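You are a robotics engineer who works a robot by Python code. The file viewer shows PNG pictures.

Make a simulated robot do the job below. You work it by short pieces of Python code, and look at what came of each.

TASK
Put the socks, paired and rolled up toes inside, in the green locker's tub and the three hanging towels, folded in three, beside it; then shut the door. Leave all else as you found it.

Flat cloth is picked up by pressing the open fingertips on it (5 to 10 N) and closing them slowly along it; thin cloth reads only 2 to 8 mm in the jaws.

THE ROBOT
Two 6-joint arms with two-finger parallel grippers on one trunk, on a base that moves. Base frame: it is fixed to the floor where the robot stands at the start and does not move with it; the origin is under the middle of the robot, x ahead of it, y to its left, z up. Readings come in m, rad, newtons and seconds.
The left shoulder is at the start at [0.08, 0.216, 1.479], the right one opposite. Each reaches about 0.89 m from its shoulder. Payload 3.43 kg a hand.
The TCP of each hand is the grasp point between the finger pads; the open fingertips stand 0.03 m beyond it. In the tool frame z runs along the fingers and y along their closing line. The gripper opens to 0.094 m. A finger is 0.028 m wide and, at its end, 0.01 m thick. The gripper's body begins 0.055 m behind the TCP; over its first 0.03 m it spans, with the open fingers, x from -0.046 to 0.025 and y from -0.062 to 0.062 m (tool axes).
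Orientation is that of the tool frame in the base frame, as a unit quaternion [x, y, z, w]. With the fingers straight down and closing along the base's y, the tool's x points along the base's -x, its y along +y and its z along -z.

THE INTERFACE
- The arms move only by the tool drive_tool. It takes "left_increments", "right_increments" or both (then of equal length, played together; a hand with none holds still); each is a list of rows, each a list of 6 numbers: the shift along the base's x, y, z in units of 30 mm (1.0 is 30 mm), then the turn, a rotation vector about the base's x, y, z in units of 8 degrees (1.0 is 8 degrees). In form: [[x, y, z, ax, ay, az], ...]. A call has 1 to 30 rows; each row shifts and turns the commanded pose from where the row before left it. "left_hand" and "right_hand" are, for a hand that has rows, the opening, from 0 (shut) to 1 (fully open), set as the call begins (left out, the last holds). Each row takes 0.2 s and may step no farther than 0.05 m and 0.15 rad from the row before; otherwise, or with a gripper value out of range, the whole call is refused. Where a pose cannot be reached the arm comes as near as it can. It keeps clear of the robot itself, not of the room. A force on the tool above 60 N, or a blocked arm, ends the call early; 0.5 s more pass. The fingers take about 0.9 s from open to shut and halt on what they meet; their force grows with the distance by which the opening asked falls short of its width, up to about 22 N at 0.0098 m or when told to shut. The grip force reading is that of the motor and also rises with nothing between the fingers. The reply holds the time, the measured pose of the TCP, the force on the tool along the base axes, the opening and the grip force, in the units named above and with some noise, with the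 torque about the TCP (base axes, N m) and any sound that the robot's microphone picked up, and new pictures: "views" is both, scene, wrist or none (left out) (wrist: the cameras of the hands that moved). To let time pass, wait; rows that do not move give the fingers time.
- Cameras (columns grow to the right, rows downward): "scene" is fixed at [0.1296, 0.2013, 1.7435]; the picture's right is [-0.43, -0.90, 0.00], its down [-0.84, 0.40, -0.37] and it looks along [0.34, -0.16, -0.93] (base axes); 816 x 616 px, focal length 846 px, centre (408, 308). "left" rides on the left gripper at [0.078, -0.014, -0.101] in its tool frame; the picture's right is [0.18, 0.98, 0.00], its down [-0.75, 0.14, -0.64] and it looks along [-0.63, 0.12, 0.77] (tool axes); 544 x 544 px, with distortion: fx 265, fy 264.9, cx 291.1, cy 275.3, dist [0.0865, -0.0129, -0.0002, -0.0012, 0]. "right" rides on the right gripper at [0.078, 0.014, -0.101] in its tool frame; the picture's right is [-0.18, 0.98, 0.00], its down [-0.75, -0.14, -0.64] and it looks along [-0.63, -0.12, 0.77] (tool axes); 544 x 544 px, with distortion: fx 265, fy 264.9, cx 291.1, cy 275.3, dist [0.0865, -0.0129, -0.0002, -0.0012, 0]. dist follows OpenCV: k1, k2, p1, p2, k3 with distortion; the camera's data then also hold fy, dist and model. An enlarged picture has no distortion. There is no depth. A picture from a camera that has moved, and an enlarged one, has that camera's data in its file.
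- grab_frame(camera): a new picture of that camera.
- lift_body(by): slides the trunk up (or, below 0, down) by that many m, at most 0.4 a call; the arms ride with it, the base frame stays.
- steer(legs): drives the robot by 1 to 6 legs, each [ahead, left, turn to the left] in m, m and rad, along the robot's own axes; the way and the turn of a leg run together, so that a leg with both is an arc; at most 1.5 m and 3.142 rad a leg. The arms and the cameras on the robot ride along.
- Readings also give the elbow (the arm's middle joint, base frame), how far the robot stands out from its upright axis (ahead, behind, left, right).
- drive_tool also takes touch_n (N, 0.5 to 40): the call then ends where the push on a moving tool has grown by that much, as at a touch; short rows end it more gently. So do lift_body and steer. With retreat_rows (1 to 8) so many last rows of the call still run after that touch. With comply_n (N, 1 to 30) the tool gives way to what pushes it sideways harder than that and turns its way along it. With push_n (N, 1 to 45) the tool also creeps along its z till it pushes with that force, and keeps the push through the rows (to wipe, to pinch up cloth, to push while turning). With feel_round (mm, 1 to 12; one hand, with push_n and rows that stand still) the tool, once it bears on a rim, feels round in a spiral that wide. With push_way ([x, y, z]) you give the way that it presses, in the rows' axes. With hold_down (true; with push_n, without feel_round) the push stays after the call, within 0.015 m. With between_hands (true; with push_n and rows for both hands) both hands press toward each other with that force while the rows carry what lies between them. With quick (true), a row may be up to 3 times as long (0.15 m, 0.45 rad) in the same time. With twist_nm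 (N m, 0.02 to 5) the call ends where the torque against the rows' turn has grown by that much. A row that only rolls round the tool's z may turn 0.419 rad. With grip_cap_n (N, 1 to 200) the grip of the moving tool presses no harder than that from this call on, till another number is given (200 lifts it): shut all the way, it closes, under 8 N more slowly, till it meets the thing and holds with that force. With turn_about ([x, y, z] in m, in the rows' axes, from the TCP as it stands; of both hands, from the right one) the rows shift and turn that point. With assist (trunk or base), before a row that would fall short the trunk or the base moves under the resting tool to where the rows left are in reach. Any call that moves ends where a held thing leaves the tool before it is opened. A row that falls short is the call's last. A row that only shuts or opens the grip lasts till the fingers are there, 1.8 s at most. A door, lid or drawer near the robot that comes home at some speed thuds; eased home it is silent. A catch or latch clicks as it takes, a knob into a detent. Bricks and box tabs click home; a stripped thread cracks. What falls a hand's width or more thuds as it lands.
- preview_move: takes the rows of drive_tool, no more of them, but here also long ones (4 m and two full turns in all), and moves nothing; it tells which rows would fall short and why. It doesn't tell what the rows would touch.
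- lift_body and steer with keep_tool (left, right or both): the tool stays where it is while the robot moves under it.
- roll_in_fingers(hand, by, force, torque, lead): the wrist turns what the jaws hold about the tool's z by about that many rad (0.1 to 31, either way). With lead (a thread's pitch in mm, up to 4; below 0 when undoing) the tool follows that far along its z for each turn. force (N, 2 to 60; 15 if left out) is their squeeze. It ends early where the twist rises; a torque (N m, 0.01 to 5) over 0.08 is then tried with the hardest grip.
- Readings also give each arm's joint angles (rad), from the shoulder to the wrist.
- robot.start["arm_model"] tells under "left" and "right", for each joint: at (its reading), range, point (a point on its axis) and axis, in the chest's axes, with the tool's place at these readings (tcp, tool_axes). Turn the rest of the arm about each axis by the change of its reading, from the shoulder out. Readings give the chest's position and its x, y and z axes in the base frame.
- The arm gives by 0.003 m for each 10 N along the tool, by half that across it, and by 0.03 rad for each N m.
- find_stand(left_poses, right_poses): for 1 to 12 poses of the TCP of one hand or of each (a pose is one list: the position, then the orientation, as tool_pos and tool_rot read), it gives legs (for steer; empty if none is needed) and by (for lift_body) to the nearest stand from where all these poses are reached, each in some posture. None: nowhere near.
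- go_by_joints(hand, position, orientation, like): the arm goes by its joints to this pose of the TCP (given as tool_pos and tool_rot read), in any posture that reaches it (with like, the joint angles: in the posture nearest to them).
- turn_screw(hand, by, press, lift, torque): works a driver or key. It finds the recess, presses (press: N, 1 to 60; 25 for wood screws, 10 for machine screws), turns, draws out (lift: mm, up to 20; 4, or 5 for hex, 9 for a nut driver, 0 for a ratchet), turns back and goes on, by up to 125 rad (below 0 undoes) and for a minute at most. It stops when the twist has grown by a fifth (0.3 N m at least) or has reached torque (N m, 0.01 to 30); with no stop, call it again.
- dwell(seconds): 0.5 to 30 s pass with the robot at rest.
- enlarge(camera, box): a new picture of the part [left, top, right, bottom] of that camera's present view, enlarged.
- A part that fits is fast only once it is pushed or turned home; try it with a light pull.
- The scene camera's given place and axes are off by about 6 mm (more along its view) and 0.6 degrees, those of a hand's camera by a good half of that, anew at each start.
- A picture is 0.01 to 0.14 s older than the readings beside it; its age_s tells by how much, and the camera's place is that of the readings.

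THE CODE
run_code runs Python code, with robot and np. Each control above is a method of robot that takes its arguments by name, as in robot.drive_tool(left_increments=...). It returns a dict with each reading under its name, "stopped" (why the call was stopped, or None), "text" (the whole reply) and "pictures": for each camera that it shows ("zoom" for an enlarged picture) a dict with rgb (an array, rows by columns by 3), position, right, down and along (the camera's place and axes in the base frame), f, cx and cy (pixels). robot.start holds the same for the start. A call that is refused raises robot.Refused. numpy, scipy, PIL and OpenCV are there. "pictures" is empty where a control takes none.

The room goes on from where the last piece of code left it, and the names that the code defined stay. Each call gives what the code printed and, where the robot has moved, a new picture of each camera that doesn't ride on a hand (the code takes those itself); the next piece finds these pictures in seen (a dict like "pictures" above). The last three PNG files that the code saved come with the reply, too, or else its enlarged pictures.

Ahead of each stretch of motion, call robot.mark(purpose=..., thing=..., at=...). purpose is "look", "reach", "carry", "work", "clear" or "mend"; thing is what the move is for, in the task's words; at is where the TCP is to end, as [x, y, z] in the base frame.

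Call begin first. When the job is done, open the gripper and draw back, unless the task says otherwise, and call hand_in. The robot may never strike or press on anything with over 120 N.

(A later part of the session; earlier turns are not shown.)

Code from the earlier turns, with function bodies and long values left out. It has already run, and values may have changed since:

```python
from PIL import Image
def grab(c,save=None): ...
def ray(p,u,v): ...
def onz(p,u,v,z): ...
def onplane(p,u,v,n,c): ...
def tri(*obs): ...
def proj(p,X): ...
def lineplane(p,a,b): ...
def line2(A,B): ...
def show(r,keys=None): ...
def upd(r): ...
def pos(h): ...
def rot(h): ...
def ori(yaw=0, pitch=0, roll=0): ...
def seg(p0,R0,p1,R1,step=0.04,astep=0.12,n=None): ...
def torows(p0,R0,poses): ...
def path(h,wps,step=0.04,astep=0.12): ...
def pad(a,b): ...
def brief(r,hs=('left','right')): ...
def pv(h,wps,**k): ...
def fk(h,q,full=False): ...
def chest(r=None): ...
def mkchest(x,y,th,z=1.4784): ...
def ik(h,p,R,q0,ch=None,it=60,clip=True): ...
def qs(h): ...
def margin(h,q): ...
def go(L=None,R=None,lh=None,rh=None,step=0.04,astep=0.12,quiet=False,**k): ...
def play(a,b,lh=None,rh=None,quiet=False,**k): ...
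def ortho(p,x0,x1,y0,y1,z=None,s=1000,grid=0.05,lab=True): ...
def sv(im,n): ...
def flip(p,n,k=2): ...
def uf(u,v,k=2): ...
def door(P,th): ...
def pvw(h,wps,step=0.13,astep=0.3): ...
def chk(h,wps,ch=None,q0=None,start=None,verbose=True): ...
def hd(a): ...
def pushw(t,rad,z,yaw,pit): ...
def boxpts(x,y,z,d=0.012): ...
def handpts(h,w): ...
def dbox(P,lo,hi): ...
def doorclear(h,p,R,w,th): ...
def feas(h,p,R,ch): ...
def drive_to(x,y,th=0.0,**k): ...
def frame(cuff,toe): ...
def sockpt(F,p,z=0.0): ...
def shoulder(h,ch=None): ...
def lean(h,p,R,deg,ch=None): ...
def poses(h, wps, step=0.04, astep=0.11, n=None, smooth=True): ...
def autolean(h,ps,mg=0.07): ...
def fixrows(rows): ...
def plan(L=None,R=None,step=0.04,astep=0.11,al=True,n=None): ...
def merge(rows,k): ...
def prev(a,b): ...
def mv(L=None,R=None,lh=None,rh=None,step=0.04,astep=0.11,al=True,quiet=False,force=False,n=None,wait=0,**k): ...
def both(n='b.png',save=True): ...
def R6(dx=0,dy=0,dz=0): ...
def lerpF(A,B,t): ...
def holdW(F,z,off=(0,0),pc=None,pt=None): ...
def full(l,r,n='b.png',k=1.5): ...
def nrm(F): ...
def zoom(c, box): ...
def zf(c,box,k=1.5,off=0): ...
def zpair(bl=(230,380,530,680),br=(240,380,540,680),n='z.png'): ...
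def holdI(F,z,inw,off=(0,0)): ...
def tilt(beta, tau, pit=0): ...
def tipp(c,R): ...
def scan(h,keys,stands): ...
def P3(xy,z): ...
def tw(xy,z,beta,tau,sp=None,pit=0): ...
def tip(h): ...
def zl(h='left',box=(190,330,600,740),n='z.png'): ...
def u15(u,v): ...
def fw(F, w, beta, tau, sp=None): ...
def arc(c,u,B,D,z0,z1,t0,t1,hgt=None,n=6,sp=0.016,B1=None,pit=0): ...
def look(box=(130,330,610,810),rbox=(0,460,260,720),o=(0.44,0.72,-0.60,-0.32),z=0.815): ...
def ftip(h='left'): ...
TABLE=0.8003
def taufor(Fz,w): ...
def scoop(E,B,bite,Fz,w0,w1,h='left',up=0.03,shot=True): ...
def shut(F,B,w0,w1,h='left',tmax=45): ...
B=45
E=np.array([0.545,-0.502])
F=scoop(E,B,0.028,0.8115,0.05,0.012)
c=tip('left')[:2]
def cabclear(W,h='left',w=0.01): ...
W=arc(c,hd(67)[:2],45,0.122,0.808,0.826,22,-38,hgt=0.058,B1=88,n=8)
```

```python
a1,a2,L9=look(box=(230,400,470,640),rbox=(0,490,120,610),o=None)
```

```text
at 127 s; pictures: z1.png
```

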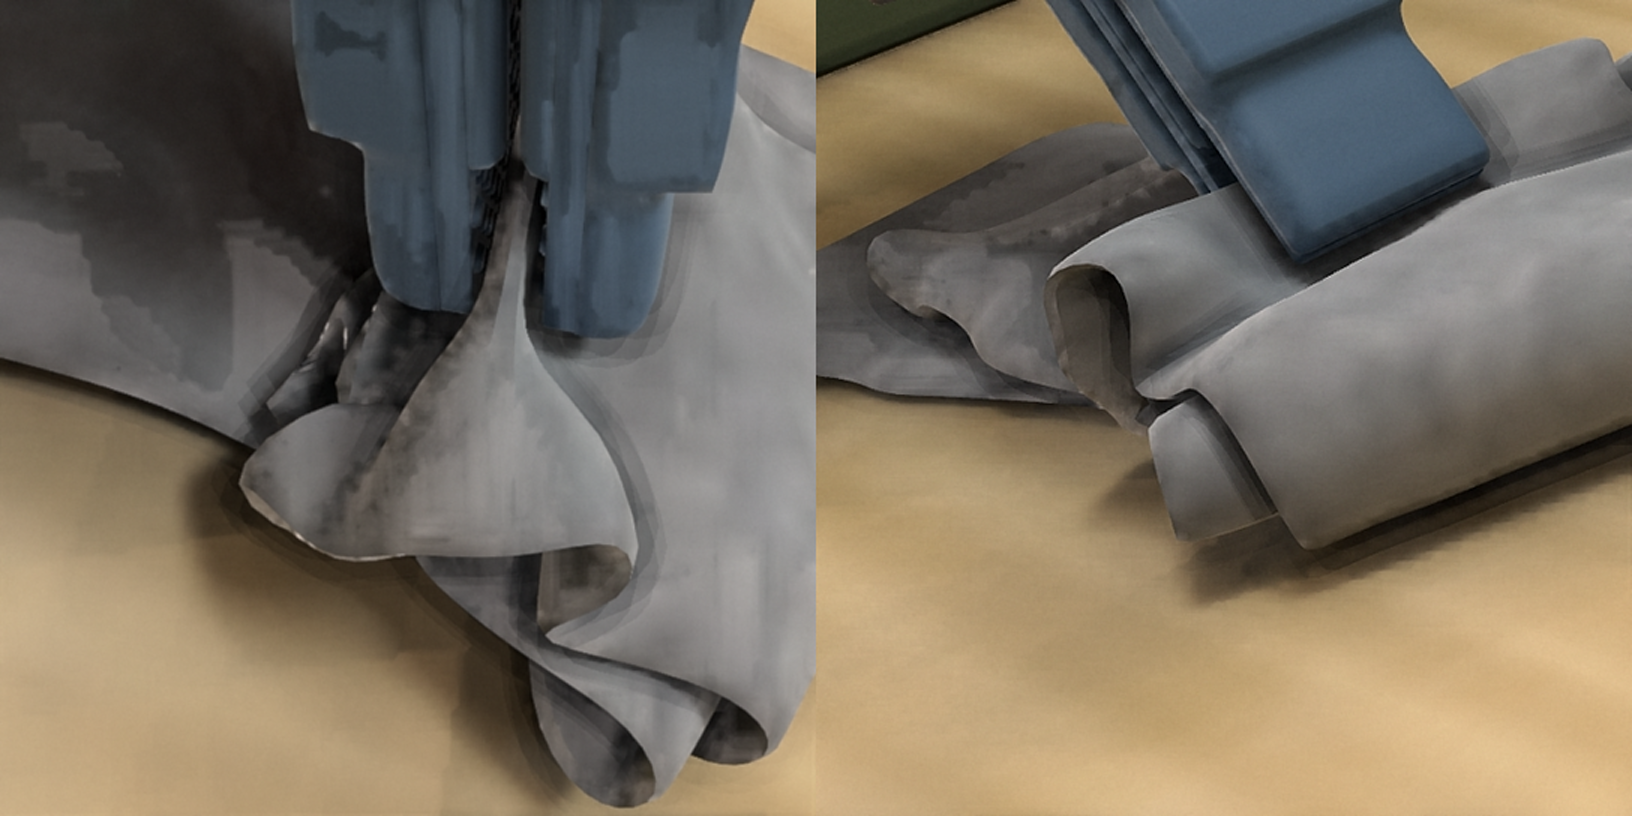

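```python
B=88;u=hd(B)[:2];c1=tip('left')[:2];print(tip('left'))
W=[tw(c1-0.028*u,0.822,B,-50,0.008)];print(cabclear(W))
mv(W,al=False,astep=0.07)
a1,a2,L9=look(o=None,rbox=(0,420,260,680));Image.open('z1.png').save('z0.png')
Ff=ftip();print(Ff)
mv([fw(Ff,0.06,B,-48)],lh=0.64,al=False,n=2,quiet=True)
W=[fw(Ff+P3(0.018*u,0.003),0.06,B,-44,0.008),fw(Ff+P3(0.030*u,0.018),0.06,B,-34,0.012),fw(Ff+P3(0.028*u,0.04),0.06,B,-18,0.02),fw(Ff+P3(0.0*u,0.052),0.06,B,8,0.02)]
print(cabclear(W,w=0.06))
mv(W,al=False)
a1,a2,L9=look(rbox=(0,420,260,680),o=(0.5,0.74,-0.52,-0.24),z=0.818)
```

```text
[ 0.6087 -0.3734  0.8248]
0.041135336238015394
t 128.0 stopped: None base [0.0623, -0.4778, -0.015] trunk [-0.69, 0.15]
  left [0.6091, -0.3782, 0.8411] [0.017, 0.908, -0.419, -0.007] F [-2.4, 0.4, 0.2] w 0.0055 g 21.9 q [0.098, 0.346, 0.0, 1.166, 0.859, -1.625, -0.127] elb [0.301, -0.249, 1.03]
   ["left joints allow a turn about the tool's z of: [2.793, -3.142]"]
[ 0.6084 -0.3992  0.8195]
0.058730624777523124
t 131.6 stopped: None base [0.0623, -0.4778, -0.015] trunk [-0.69, 0.15]
  left [0.6067, -0.4334, 0.8976] [0.017, 0.997, 0.071, 0.003] F [0.5, -1.2, -2.5] w 0.0598 g 0.1 q [-0.396, 0.436, 0.0, 1.424, -0.141, -1.904, 0.33] elb [0.315, -0.337, 1.046]
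   ["left joints allow a turn about the tool's z of: [3.316, -2.618]"]
at 132 s; pictures: scene, z0.png, z1.png, o1.png
```

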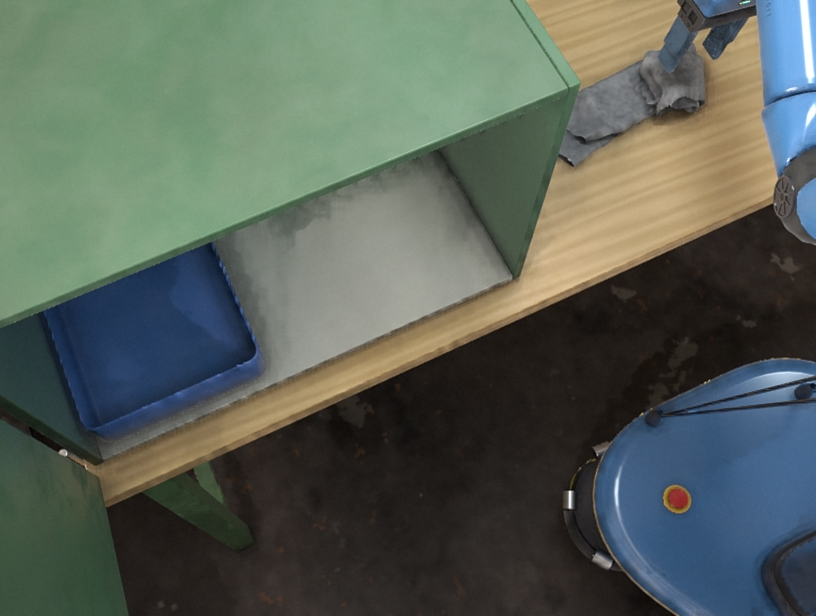

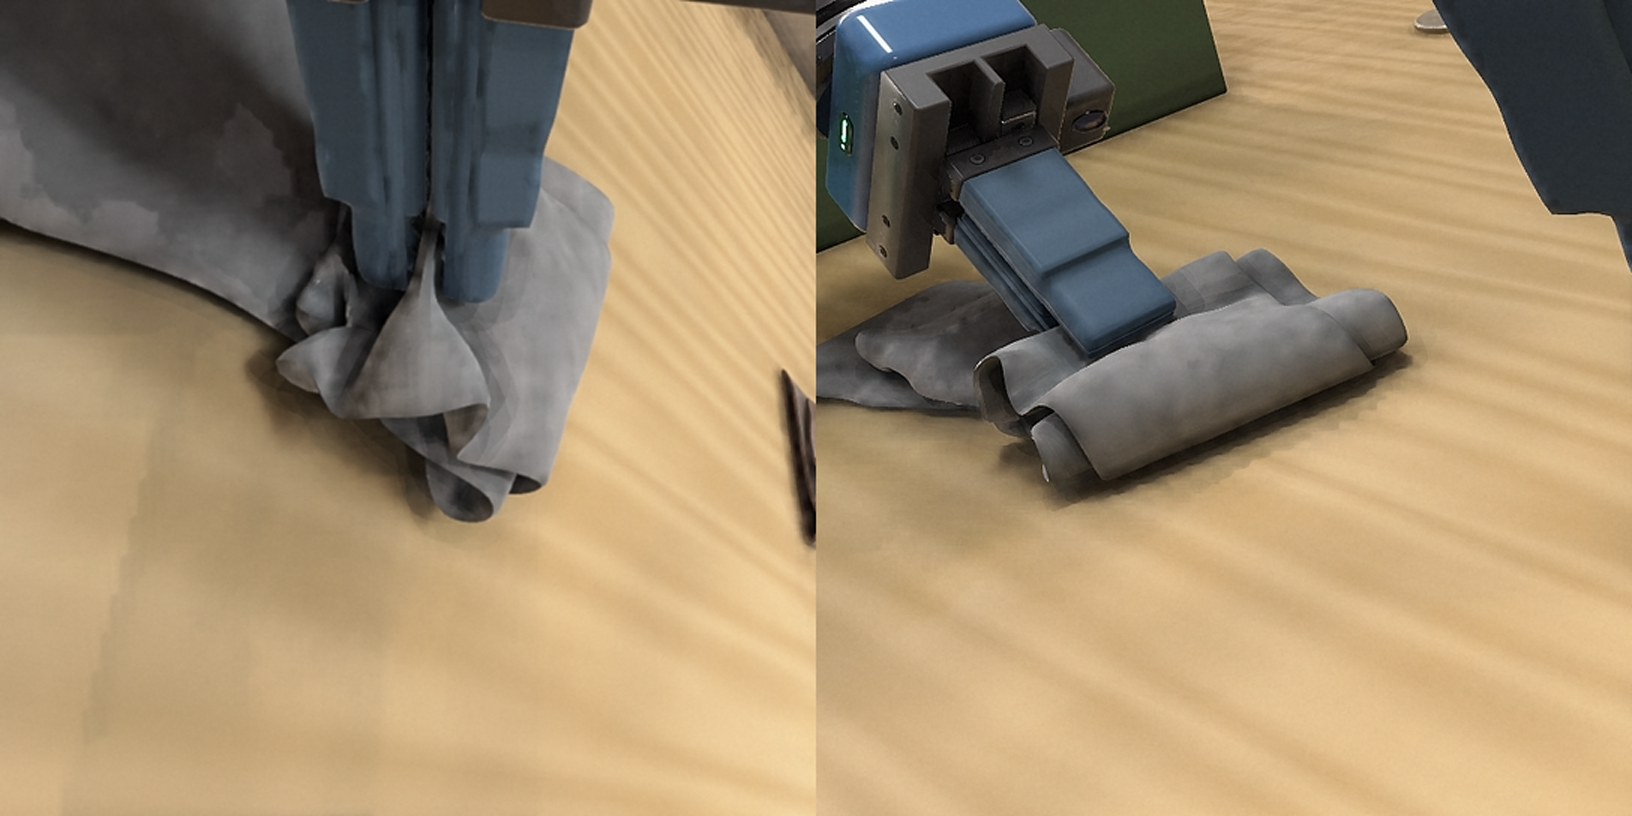

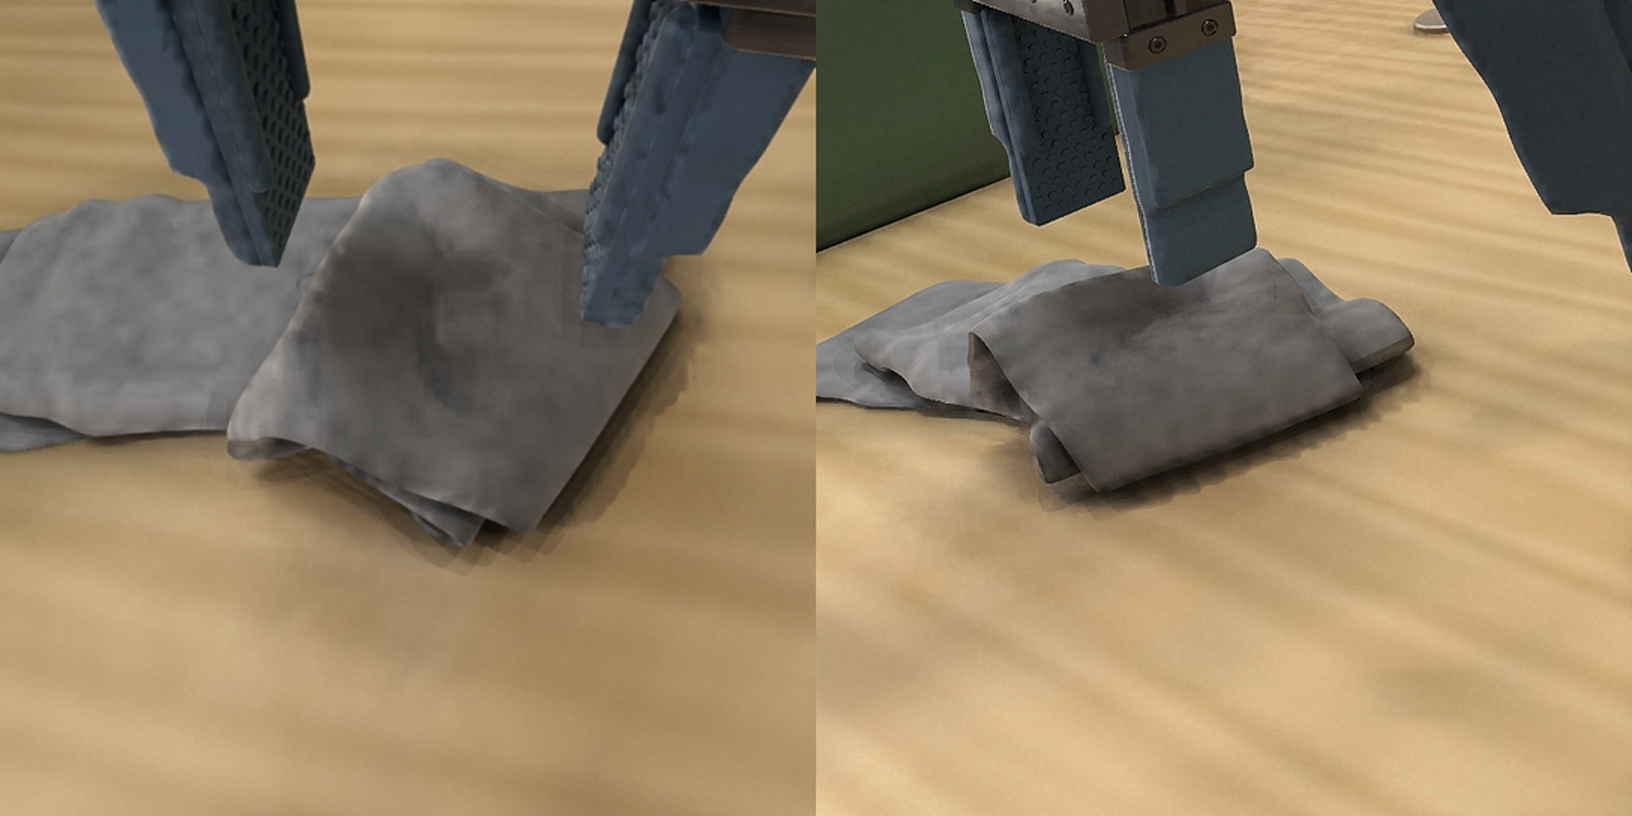

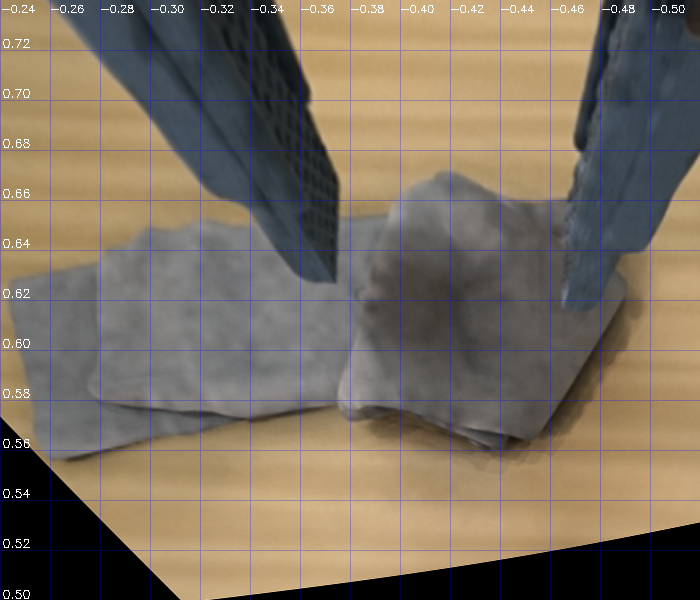

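```python
B=63;E=np.array([0.603,-0.476])
F=scoop(E,B,0.029,0.8092,0.05,0.012)
a1,a2,L9=look(o=None,rbox=(0,440,260,700));Image.open('z1.png').save('z0.png')
shut(F,B,0.05,0.010,tmax=22)
a1,a2,L9=look(o=None,rbox=(0,440,260,700))
```

```text
t 133.6 stopped: None base [0.0622, -0.4778, -0.015] trunk [-0.69, 0.15]
  left [0.6029, -0.4759, 0.8373] [0.233, 0.969, 0.077, 0.019] F [-0.4, -2.1, 2.5] w 0.0499 g 0.4 q [-0.487, 0.433, 0.0, 1.234, -0.159, -1.669, 0.01] elb [0.307, -0.352, 1.046]
   ["left joints allow a turn about the tool's z of: [2.967, -2.967]"]
t 134.8 stopped: None base [0.0623, -0.4778, -0.015] trunk [-0.69, 0.15]
  left [0.6095, -0.4658, 0.836] [0.231, 0.955, 0.182, 0.045] F [-0.9, -1.7, 3.1] w 0.0046 g 21.9 q [-0.546, 0.445, 0.0, 1.176, -0.375, -1.646, 0.059] elb [0.305, -0.363, 1.047]
   ["left joints allow a turn about the tool's z of: [2.967, -2.793]"]
at 135 s; pictures: scene, z0.png, z1.png
```

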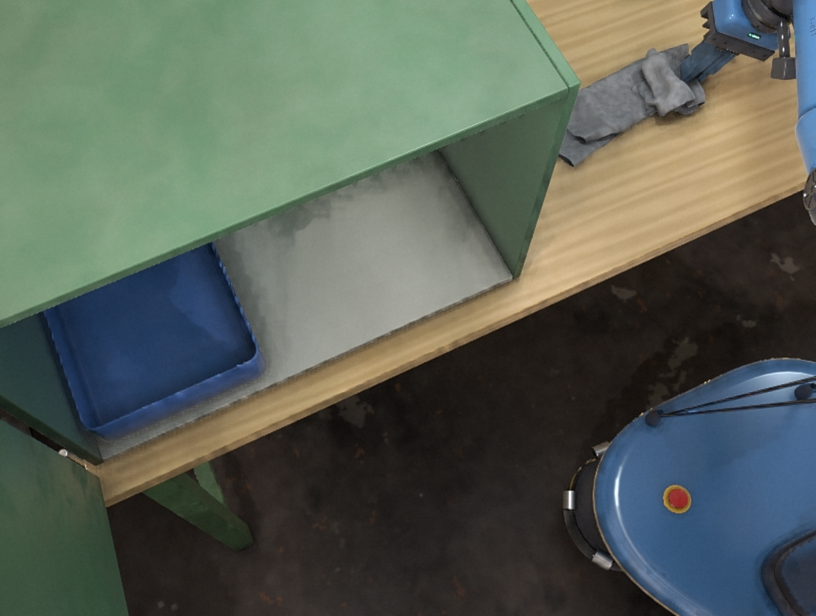

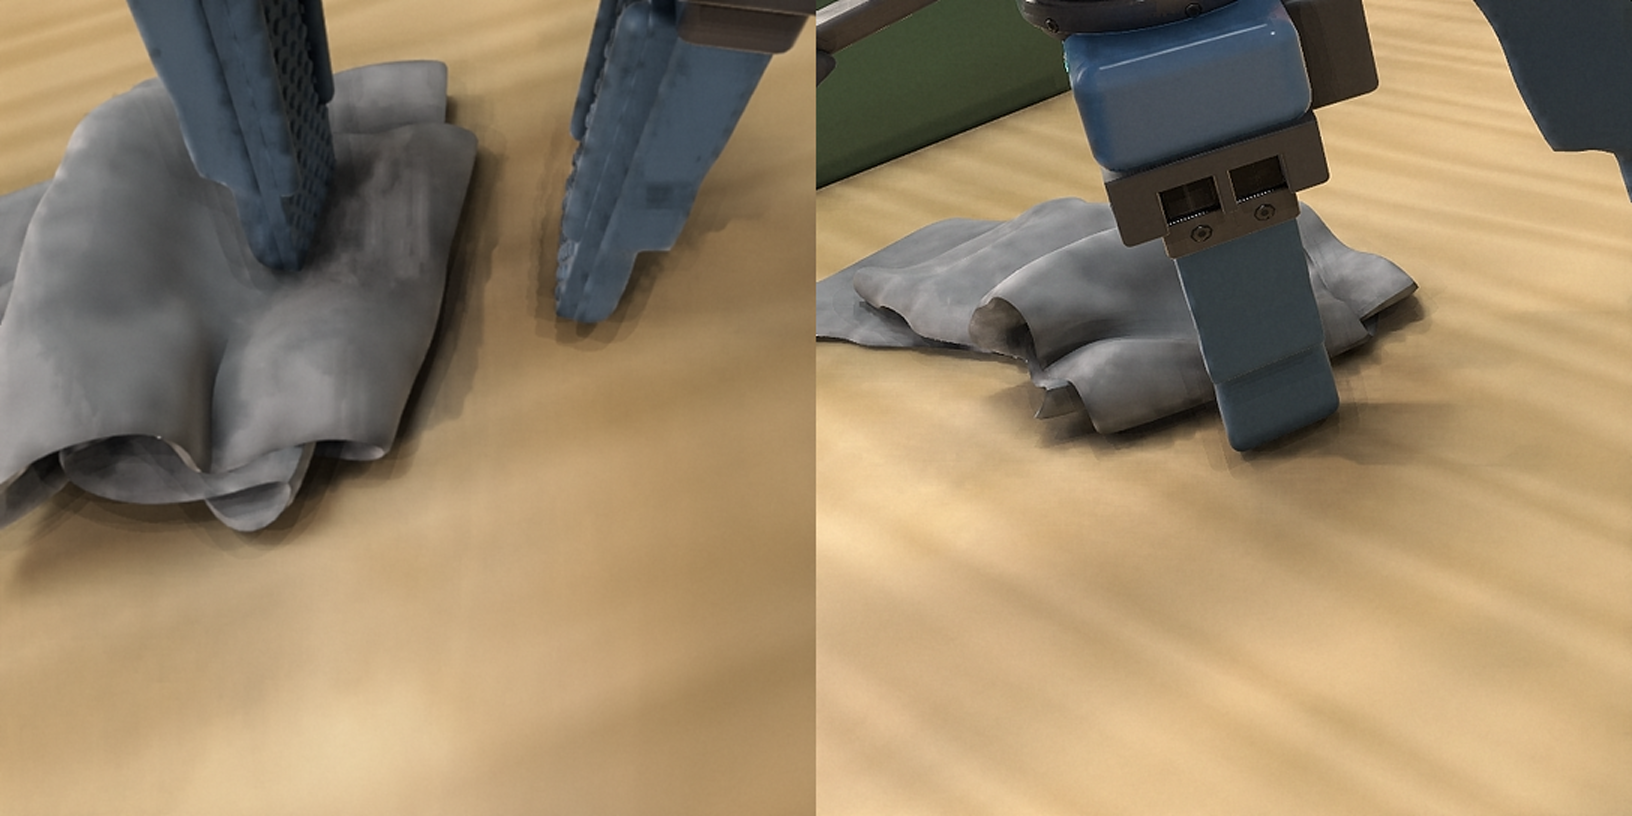

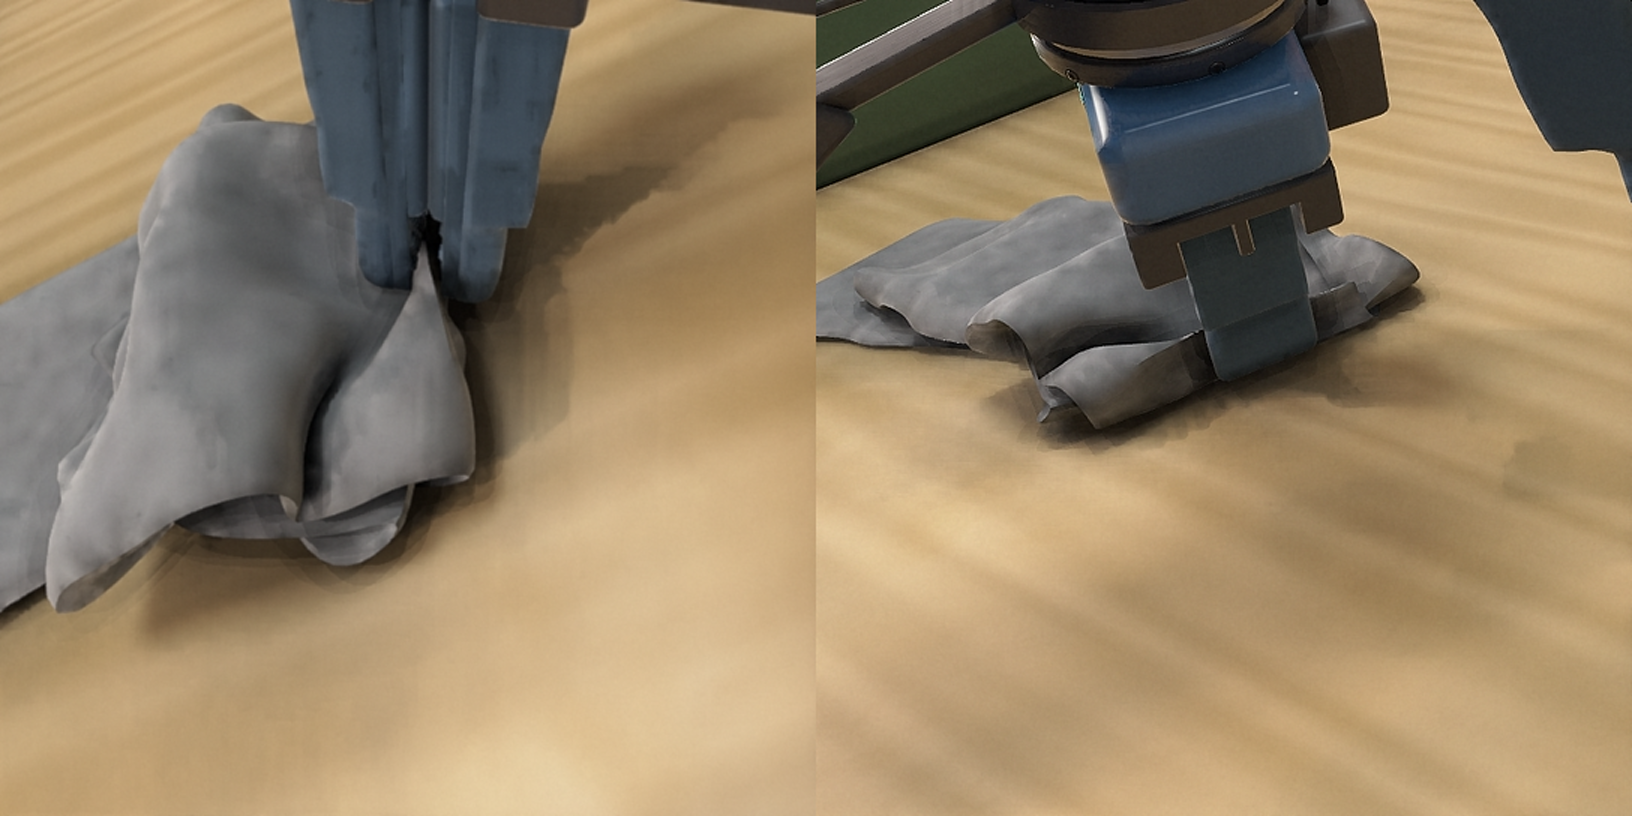

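```python
def shut2(F,B,w0,w1,h='left',tmax=35,dw=0.016,dz=0.0):
    n=max(1,int(np.ceil((w0-w1)/dw)));F=np.array(F,float)
    for i in range(1,n+1):
        w=w0+(w1-w0)*i/n;Fi=F+[0,0,dz*i/n];ps=[fw(Fi,w,B,min(tmax,taufor(Fi[2],w)))]
        rows=torows(pos(h),rot(h),ps);k=fixrows(rows)[0];rows=[[x/k for x in rows[0]]]*k
        r=play(rows if h=='left' else None,rows if h=='right' else None,quiet=True,**{h[0]+'h':0.0 if i==n else w/0.094})
        print('  w %.4f asked %.4f F'%(r[h+'_gripper_width'],w),r[h+'_ft_force'],'g',r[h+'_grip_force'])
        if r['stopped']: break
    return r
robot.mark(purpose='mend',thing='the grey socks (take both layers)',at=list(pos('left')))
B=66;u=hd(B)[:2];E=np.array([0.603,-0.474]);F=P3(E+0.047*u,0.8125);w0=0.066
t0=taufor(F[2],w0)
mv([fw(F+P3(-0.012*u,0.016),w0,B,16,0.012),fw(F+[0,0,0.016],w0,B,t0+3,0.01),fw(F,w0,B,t0,0.006)],lh=w0/0.094,al=False,wait=1)
a1,a2,L9=look(o=None,rbox=(0,440,260,700))
```

```text
t 138.8 stopped: None base [0.0622, -0.4777, -0.015] trunk [-0.69, 0.15]
  left [0.607, -0.4636, 0.8367] [0.206, 0.975, 0.079, 0.016] F [0.0, -0.4, 4.9] w 0.0658 g 0.1 q [-0.464, 0.436, 0.0, 1.227, -0.164, -1.676, 0.042] elb [0.31, -0.349, 1.046]
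   ["left joints allow a turn about the tool's z of: [2.967, -2.967]"]
at 139 s; pictures: scene, z1.png
```

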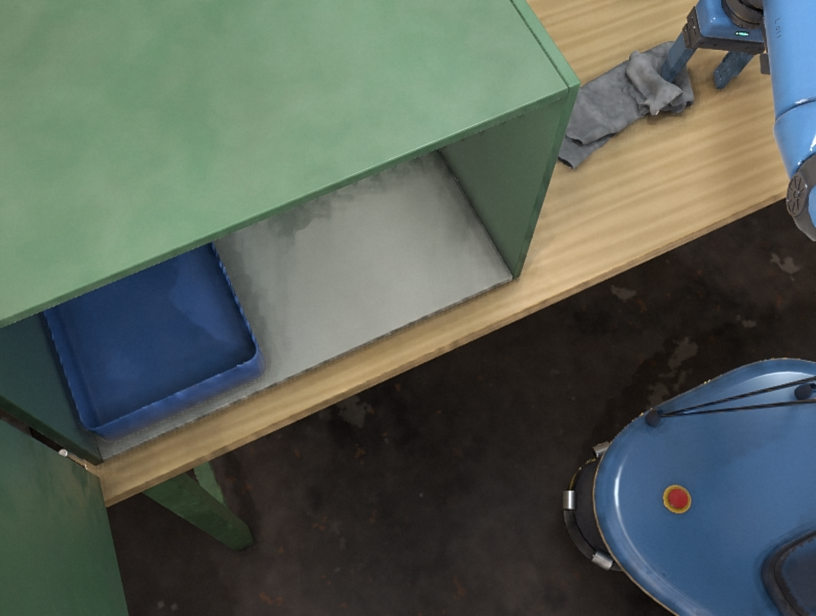

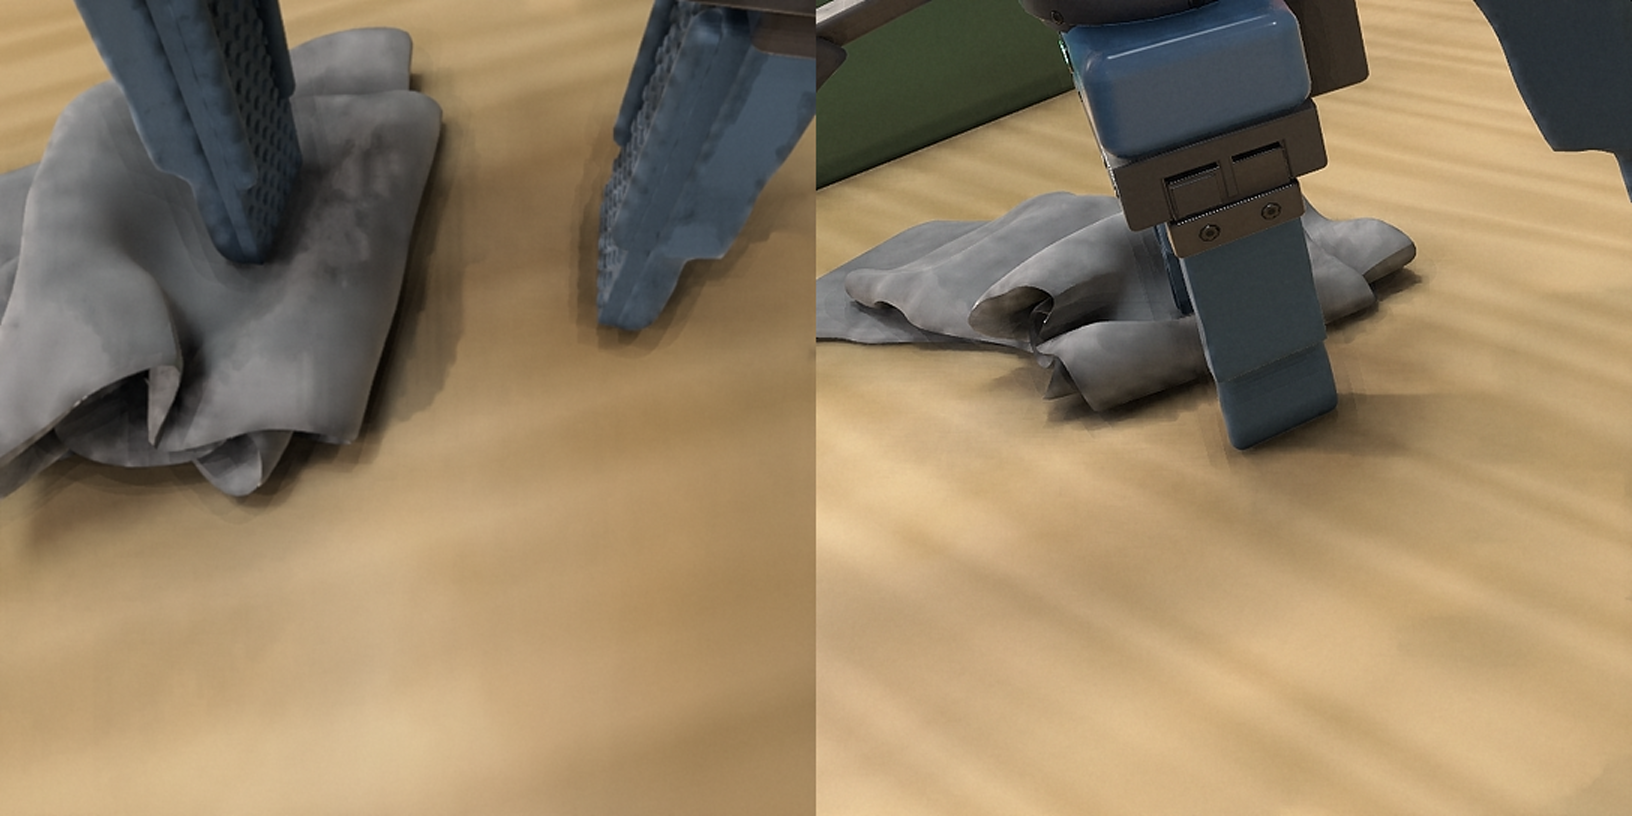

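```python
F=ftip();print(F);F[2]=0.8105
shut2(F,B,0.066,0.009,tmax=30,dw=0.019)
a1,a2,L9=look(o=None,rbox=(0,440,260,700))
```

```text
[ 0.6221 -0.4295  0.8124]
  w 0.0470 asked 0.0470 F [0.4, -2.5, 4.7] g 0.4
  w 0.0281 asked 0.0280 F [-0.5, -4.0, 5.1] g 0.1
  w 0.0068 asked 0.0090 F [1.0, -2.6, 4.4] g 15.6
at 142 s; pictures: scene, z1.png
```

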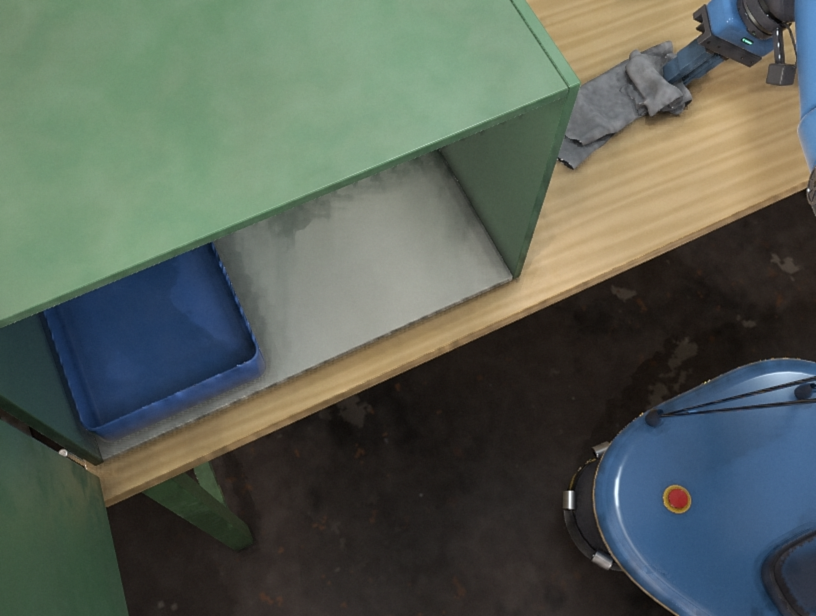

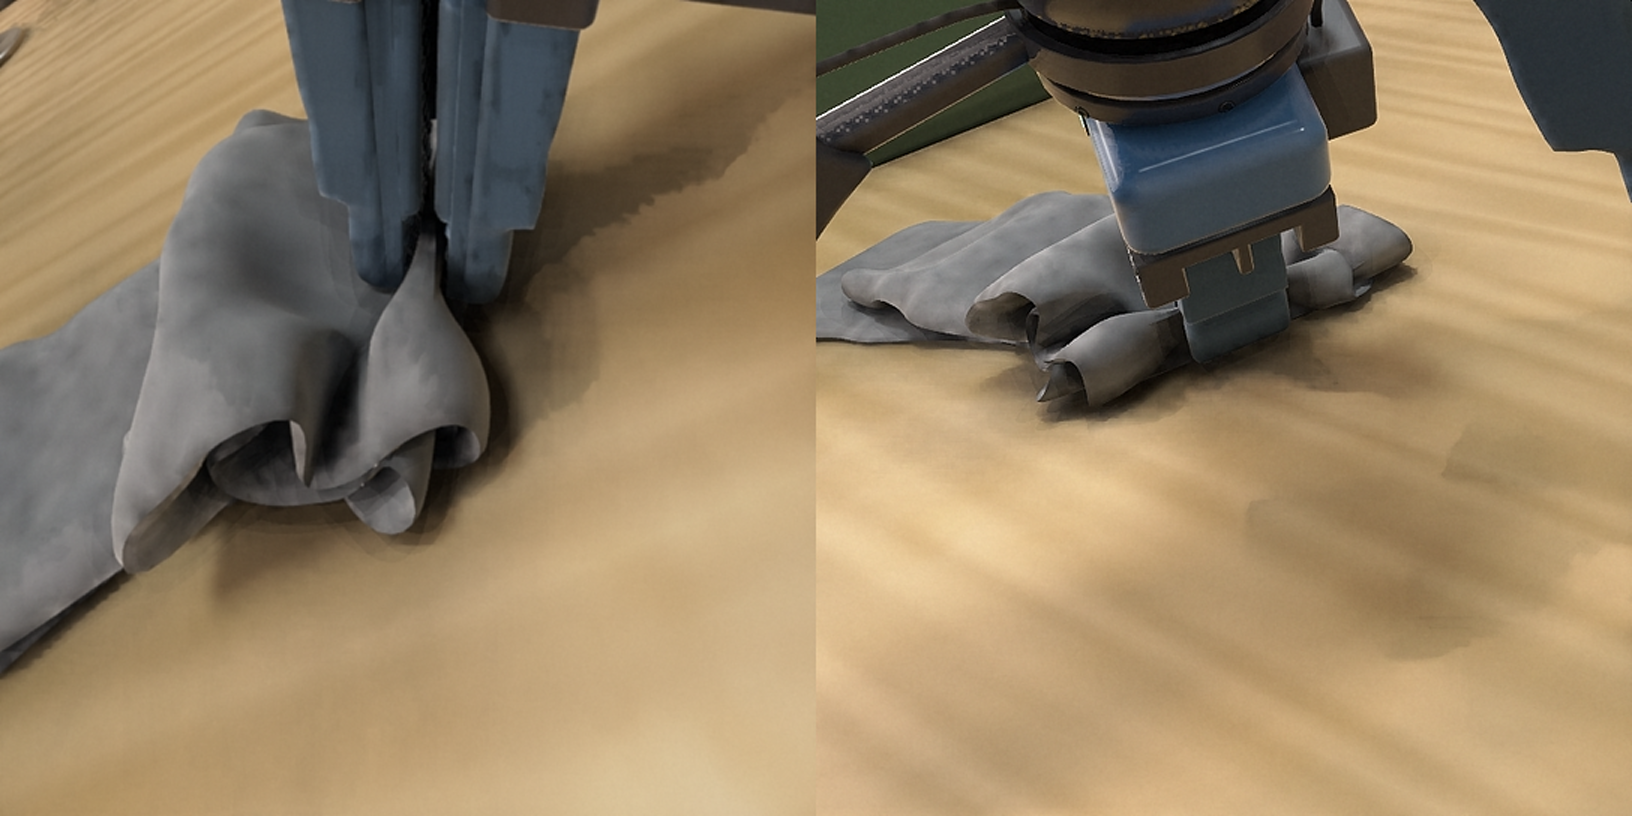

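```python
c=tip('left')[:2];print(tip('left'))
c2=c+np.array([-0.003,-0.09])
W=[tw(c+[0,-0.012],0.815,68,28,0.012),tw(c2,0.816,76,22,0.02)]+arc(c2,hd(86)[:2],76,0.098,0.816,0.830,22,-48,hgt=0.042,B1=92,n=7)
chk('left',W);print(cabclear(W))
robot.mark(purpose='work',thing='the grey socks (roll them up from the toes)',at=list(W[-1][0]))
mv(W,al=False,astep=0.1)
a1,a2,L9=look(o=None,rbox=(0,430,260,690))
```

```text
[ 0.6205 -0.4329  0.8081]
l [ 0.615 -0.458  0.841] err 0.0000 marg 0.34 j5 dq 0.04 ec 0.272 q [-0.57  0.49  1.1  -0.48 -1.67  0.17] elb [ 0.31 -0.37  1.06] wr [ 0.58 -0.55  1.02]
l [ 0.615 -0.534  0.844] err 0.0001 marg 0.34 j5 dq 0.16 ec 0.281 q [-0.64  0.68  0.8  -0.35 -1.63  0.41] elb [ 0.35 -0.42  1.1 ] wr [ 0.6  -0.61  1.03]
l [ 0.617 -0.523  0.863] err 0.0001 marg 0.30 j5 dq 0.14 ec 0.291 q [-0.56  0.59  1.05 -0.17 -1.71  0.34] elb [ 0.34 -0.39  1.08] wr [ 0.61 -0.56  1.06]
l [ 0.619 -0.504  0.877] err 0.0000 marg 0.26 j5 dq 0.10 ec 0.295 q [-0.45  0.52  1.23  0.02 -1.74  0.3 ] elb [ 0.33 -0.36  1.06] wr [ 0.62 -0.5   1.08]
l [ 0.621 -0.478  0.885] err 0.0000 marg 0.26 j5 dq 0.10 ec 0.301 q [-0.33  0.46  1.33  0.22 -1.74  0.26] elb [ 0.33 -0.33  1.05] wr [ 0.63 -0.43  1.09]
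l [ 0.623 -0.451  0.886] err 0.0000 marg 0.28 j5 dq 0.10 ec 0.308 q [-0.2   0.41  1.37  0.42 -1.71  0.2 ] elb [ 0.32 -0.3   1.04] wr [ 0.63 -0.37  1.07]
l [ 0.624 -0.426  0.878] err 0.0000 marg 0.32 j5 dq 0.10 ec 0.316 q [-0.08  0.38  1.34  0.62 -1.66  0.12] elb [ 0.31 -0.28  1.04] wr [ 0.63 -0.31  1.04]
l [ 0.624 -0.408  0.864] err 0.0000 marg 0.38 j5 dq 0.10 ec 0.323 q [ 0.02  0.36  1.23  0.82 -1.6   0.01] elb [ 0.31 -0.26  1.03] wr [ 0.62 -0.26  1.  ]
l [ 0.624 -0.403  0.85 ] err 0.0000 marg 0.46 j5 dq 0.05 ec 0.325 q [ 0.04  0.35  1.2   0.84 -1.55 -0.01] elb [ 0.3  -0.26  1.03] wr [ 0.62 -0.25  0.99]
0.07000992459210427
t 146.9 stopped: None base [0.0623, -0.4778, -0.015] trunk [-0.69, 0.15]
  left [0.6233, -0.402, 0.846] [-0.016, 0.914, -0.406, 0.003] F [-4.5, -0.4, 1.1] w 0.0052 g 21.8 q [0.038, 0.351, 0.0, 1.187, 0.838, -1.552, -0.017] elb [0.303, -0.259, 1.031]
   ["left joints allow a turn about the tool's z of: [2.967, -2.967]"]
at 147 s; pictures: scene, z1.png
```

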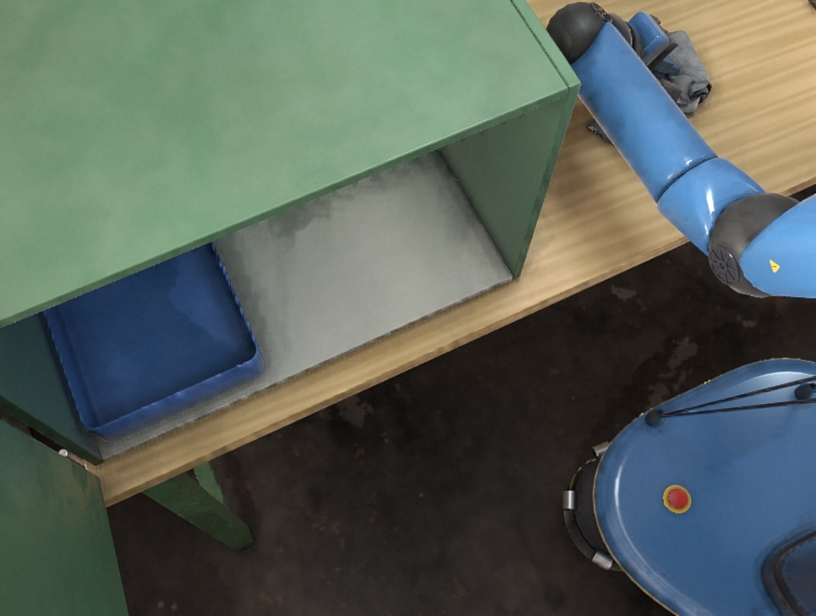

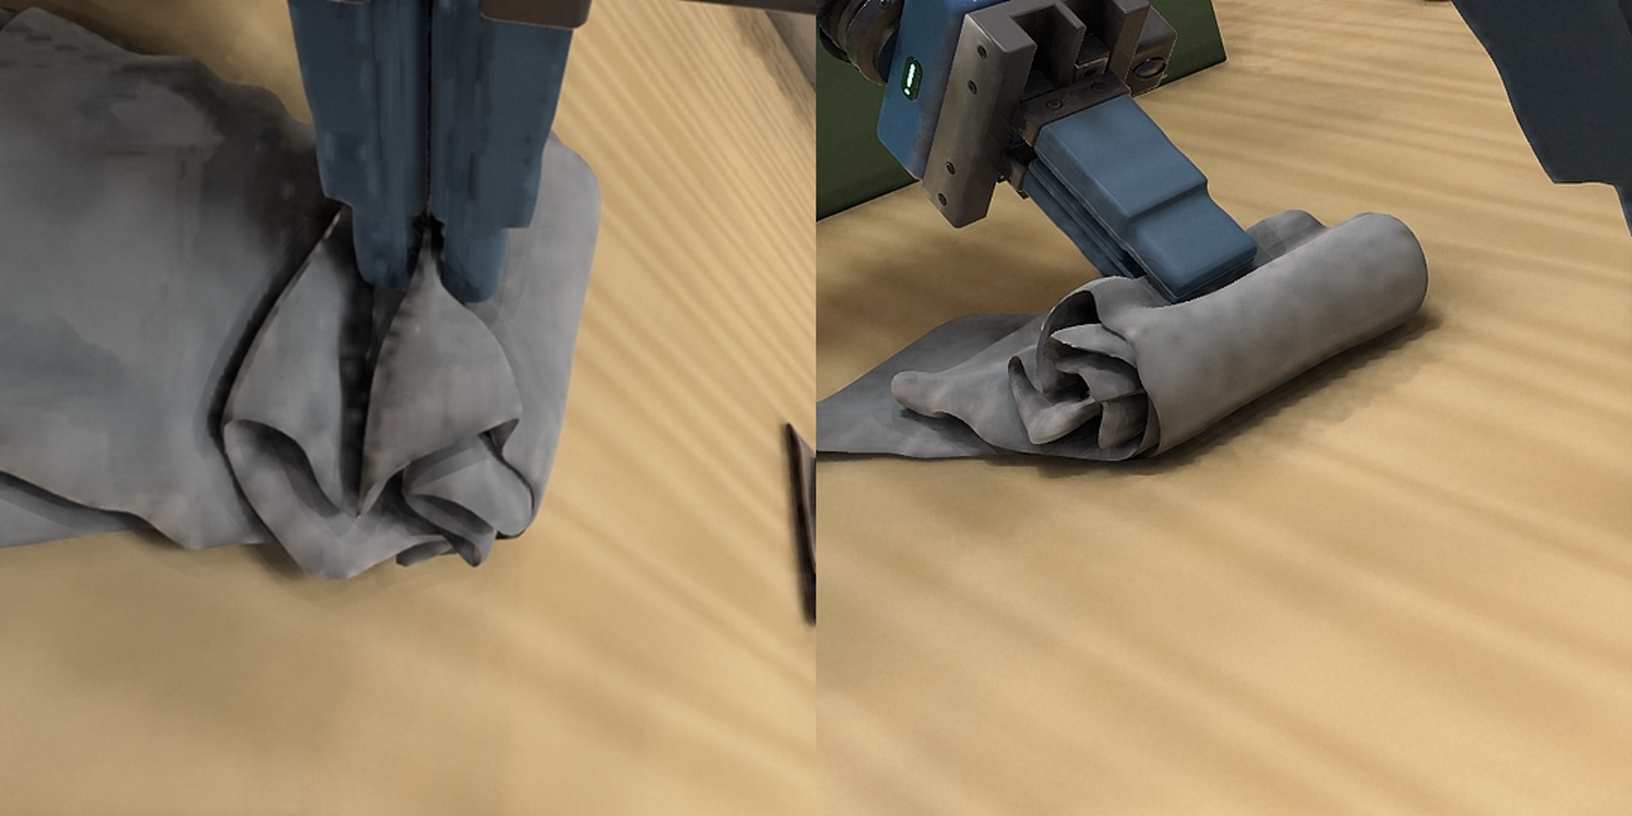

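```python
B=92;u=hd(B)[:2];c1=tip('left')[:2];print(tip('left'))
W=[tw(c1+0.012*u,0.828,B,-54,0.008),tw(c1+0.020*u,0.824,B,-58,0.008)];print(cabclear(W))
mv(W,al=False,astep=0.07)
Ff=ftip();print(Ff)
mv([fw(Ff,0.06,B,-55)],lh=0.64,al=False,n=2,quiet=True)
a1,a2,L9=look(o=None,rbox=(0,430,260,690));Image.open('z1.png').save('z0.png')
W=[fw(Ff+P3(0.016*u,0.002),0.06,B,-48,0.008),fw(Ff+P3(0.028*u,0.018),0.06,B,-36,0.012),fw(Ff+P3(0.026*u,0.04),0.06,B,-18,0.02),fw(Ff+P3(0.0*u,0.052),0.06,B,8,0.02)]
print(cabclear(W,w=0.06))
mv(W,al=False)
a1,a2,L9=look(rbox=(0,430,260,690),o=(0.5,0.74,-0.56,-0.28),z=0.82)
```

```text
[ 0.6239 -0.4243  0.8259]
0.026729670552899334
t 148.1 stopped: None base [0.0623, -0.4778, -0.015] trunk [-0.69, 0.15]
  left [0.6225, -0.3784, 0.8402] [-0.016, 0.874, -0.485, 0.01] F [-3.7, 0.3, 0.7] w 0.0052 g 22.1 q [0.134, 0.374, 0.0, 1.042, 1.007, -1.559, -0.178] elb [0.31, -0.243, 1.035]
   ["left joints allow a turn about the tool's z of: [2.793, -3.142]"]
[ 0.6234 -0.4025  0.8221]
0.05139929713609133
t 152.1 stopped: None base [0.0623, -0.4778, -0.015] trunk [-0.69, 0.15]
  left [0.6248, -0.4369, 0.8999] [-0.016, 0.997, 0.071, -0.003] F [-0.2, -0.8, -2.0] w 0.06 g 0.2 q [-0.386, 0.501, 0.0, 1.326, -0.133, -1.887, 0.393] elb [0.334, -0.343, 1.058]
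   ["left joints allow a turn about the tool's z of: [3.316, -2.618]"]
at 152 s; pictures: scene, z0.png, z1.png, o1.png
```

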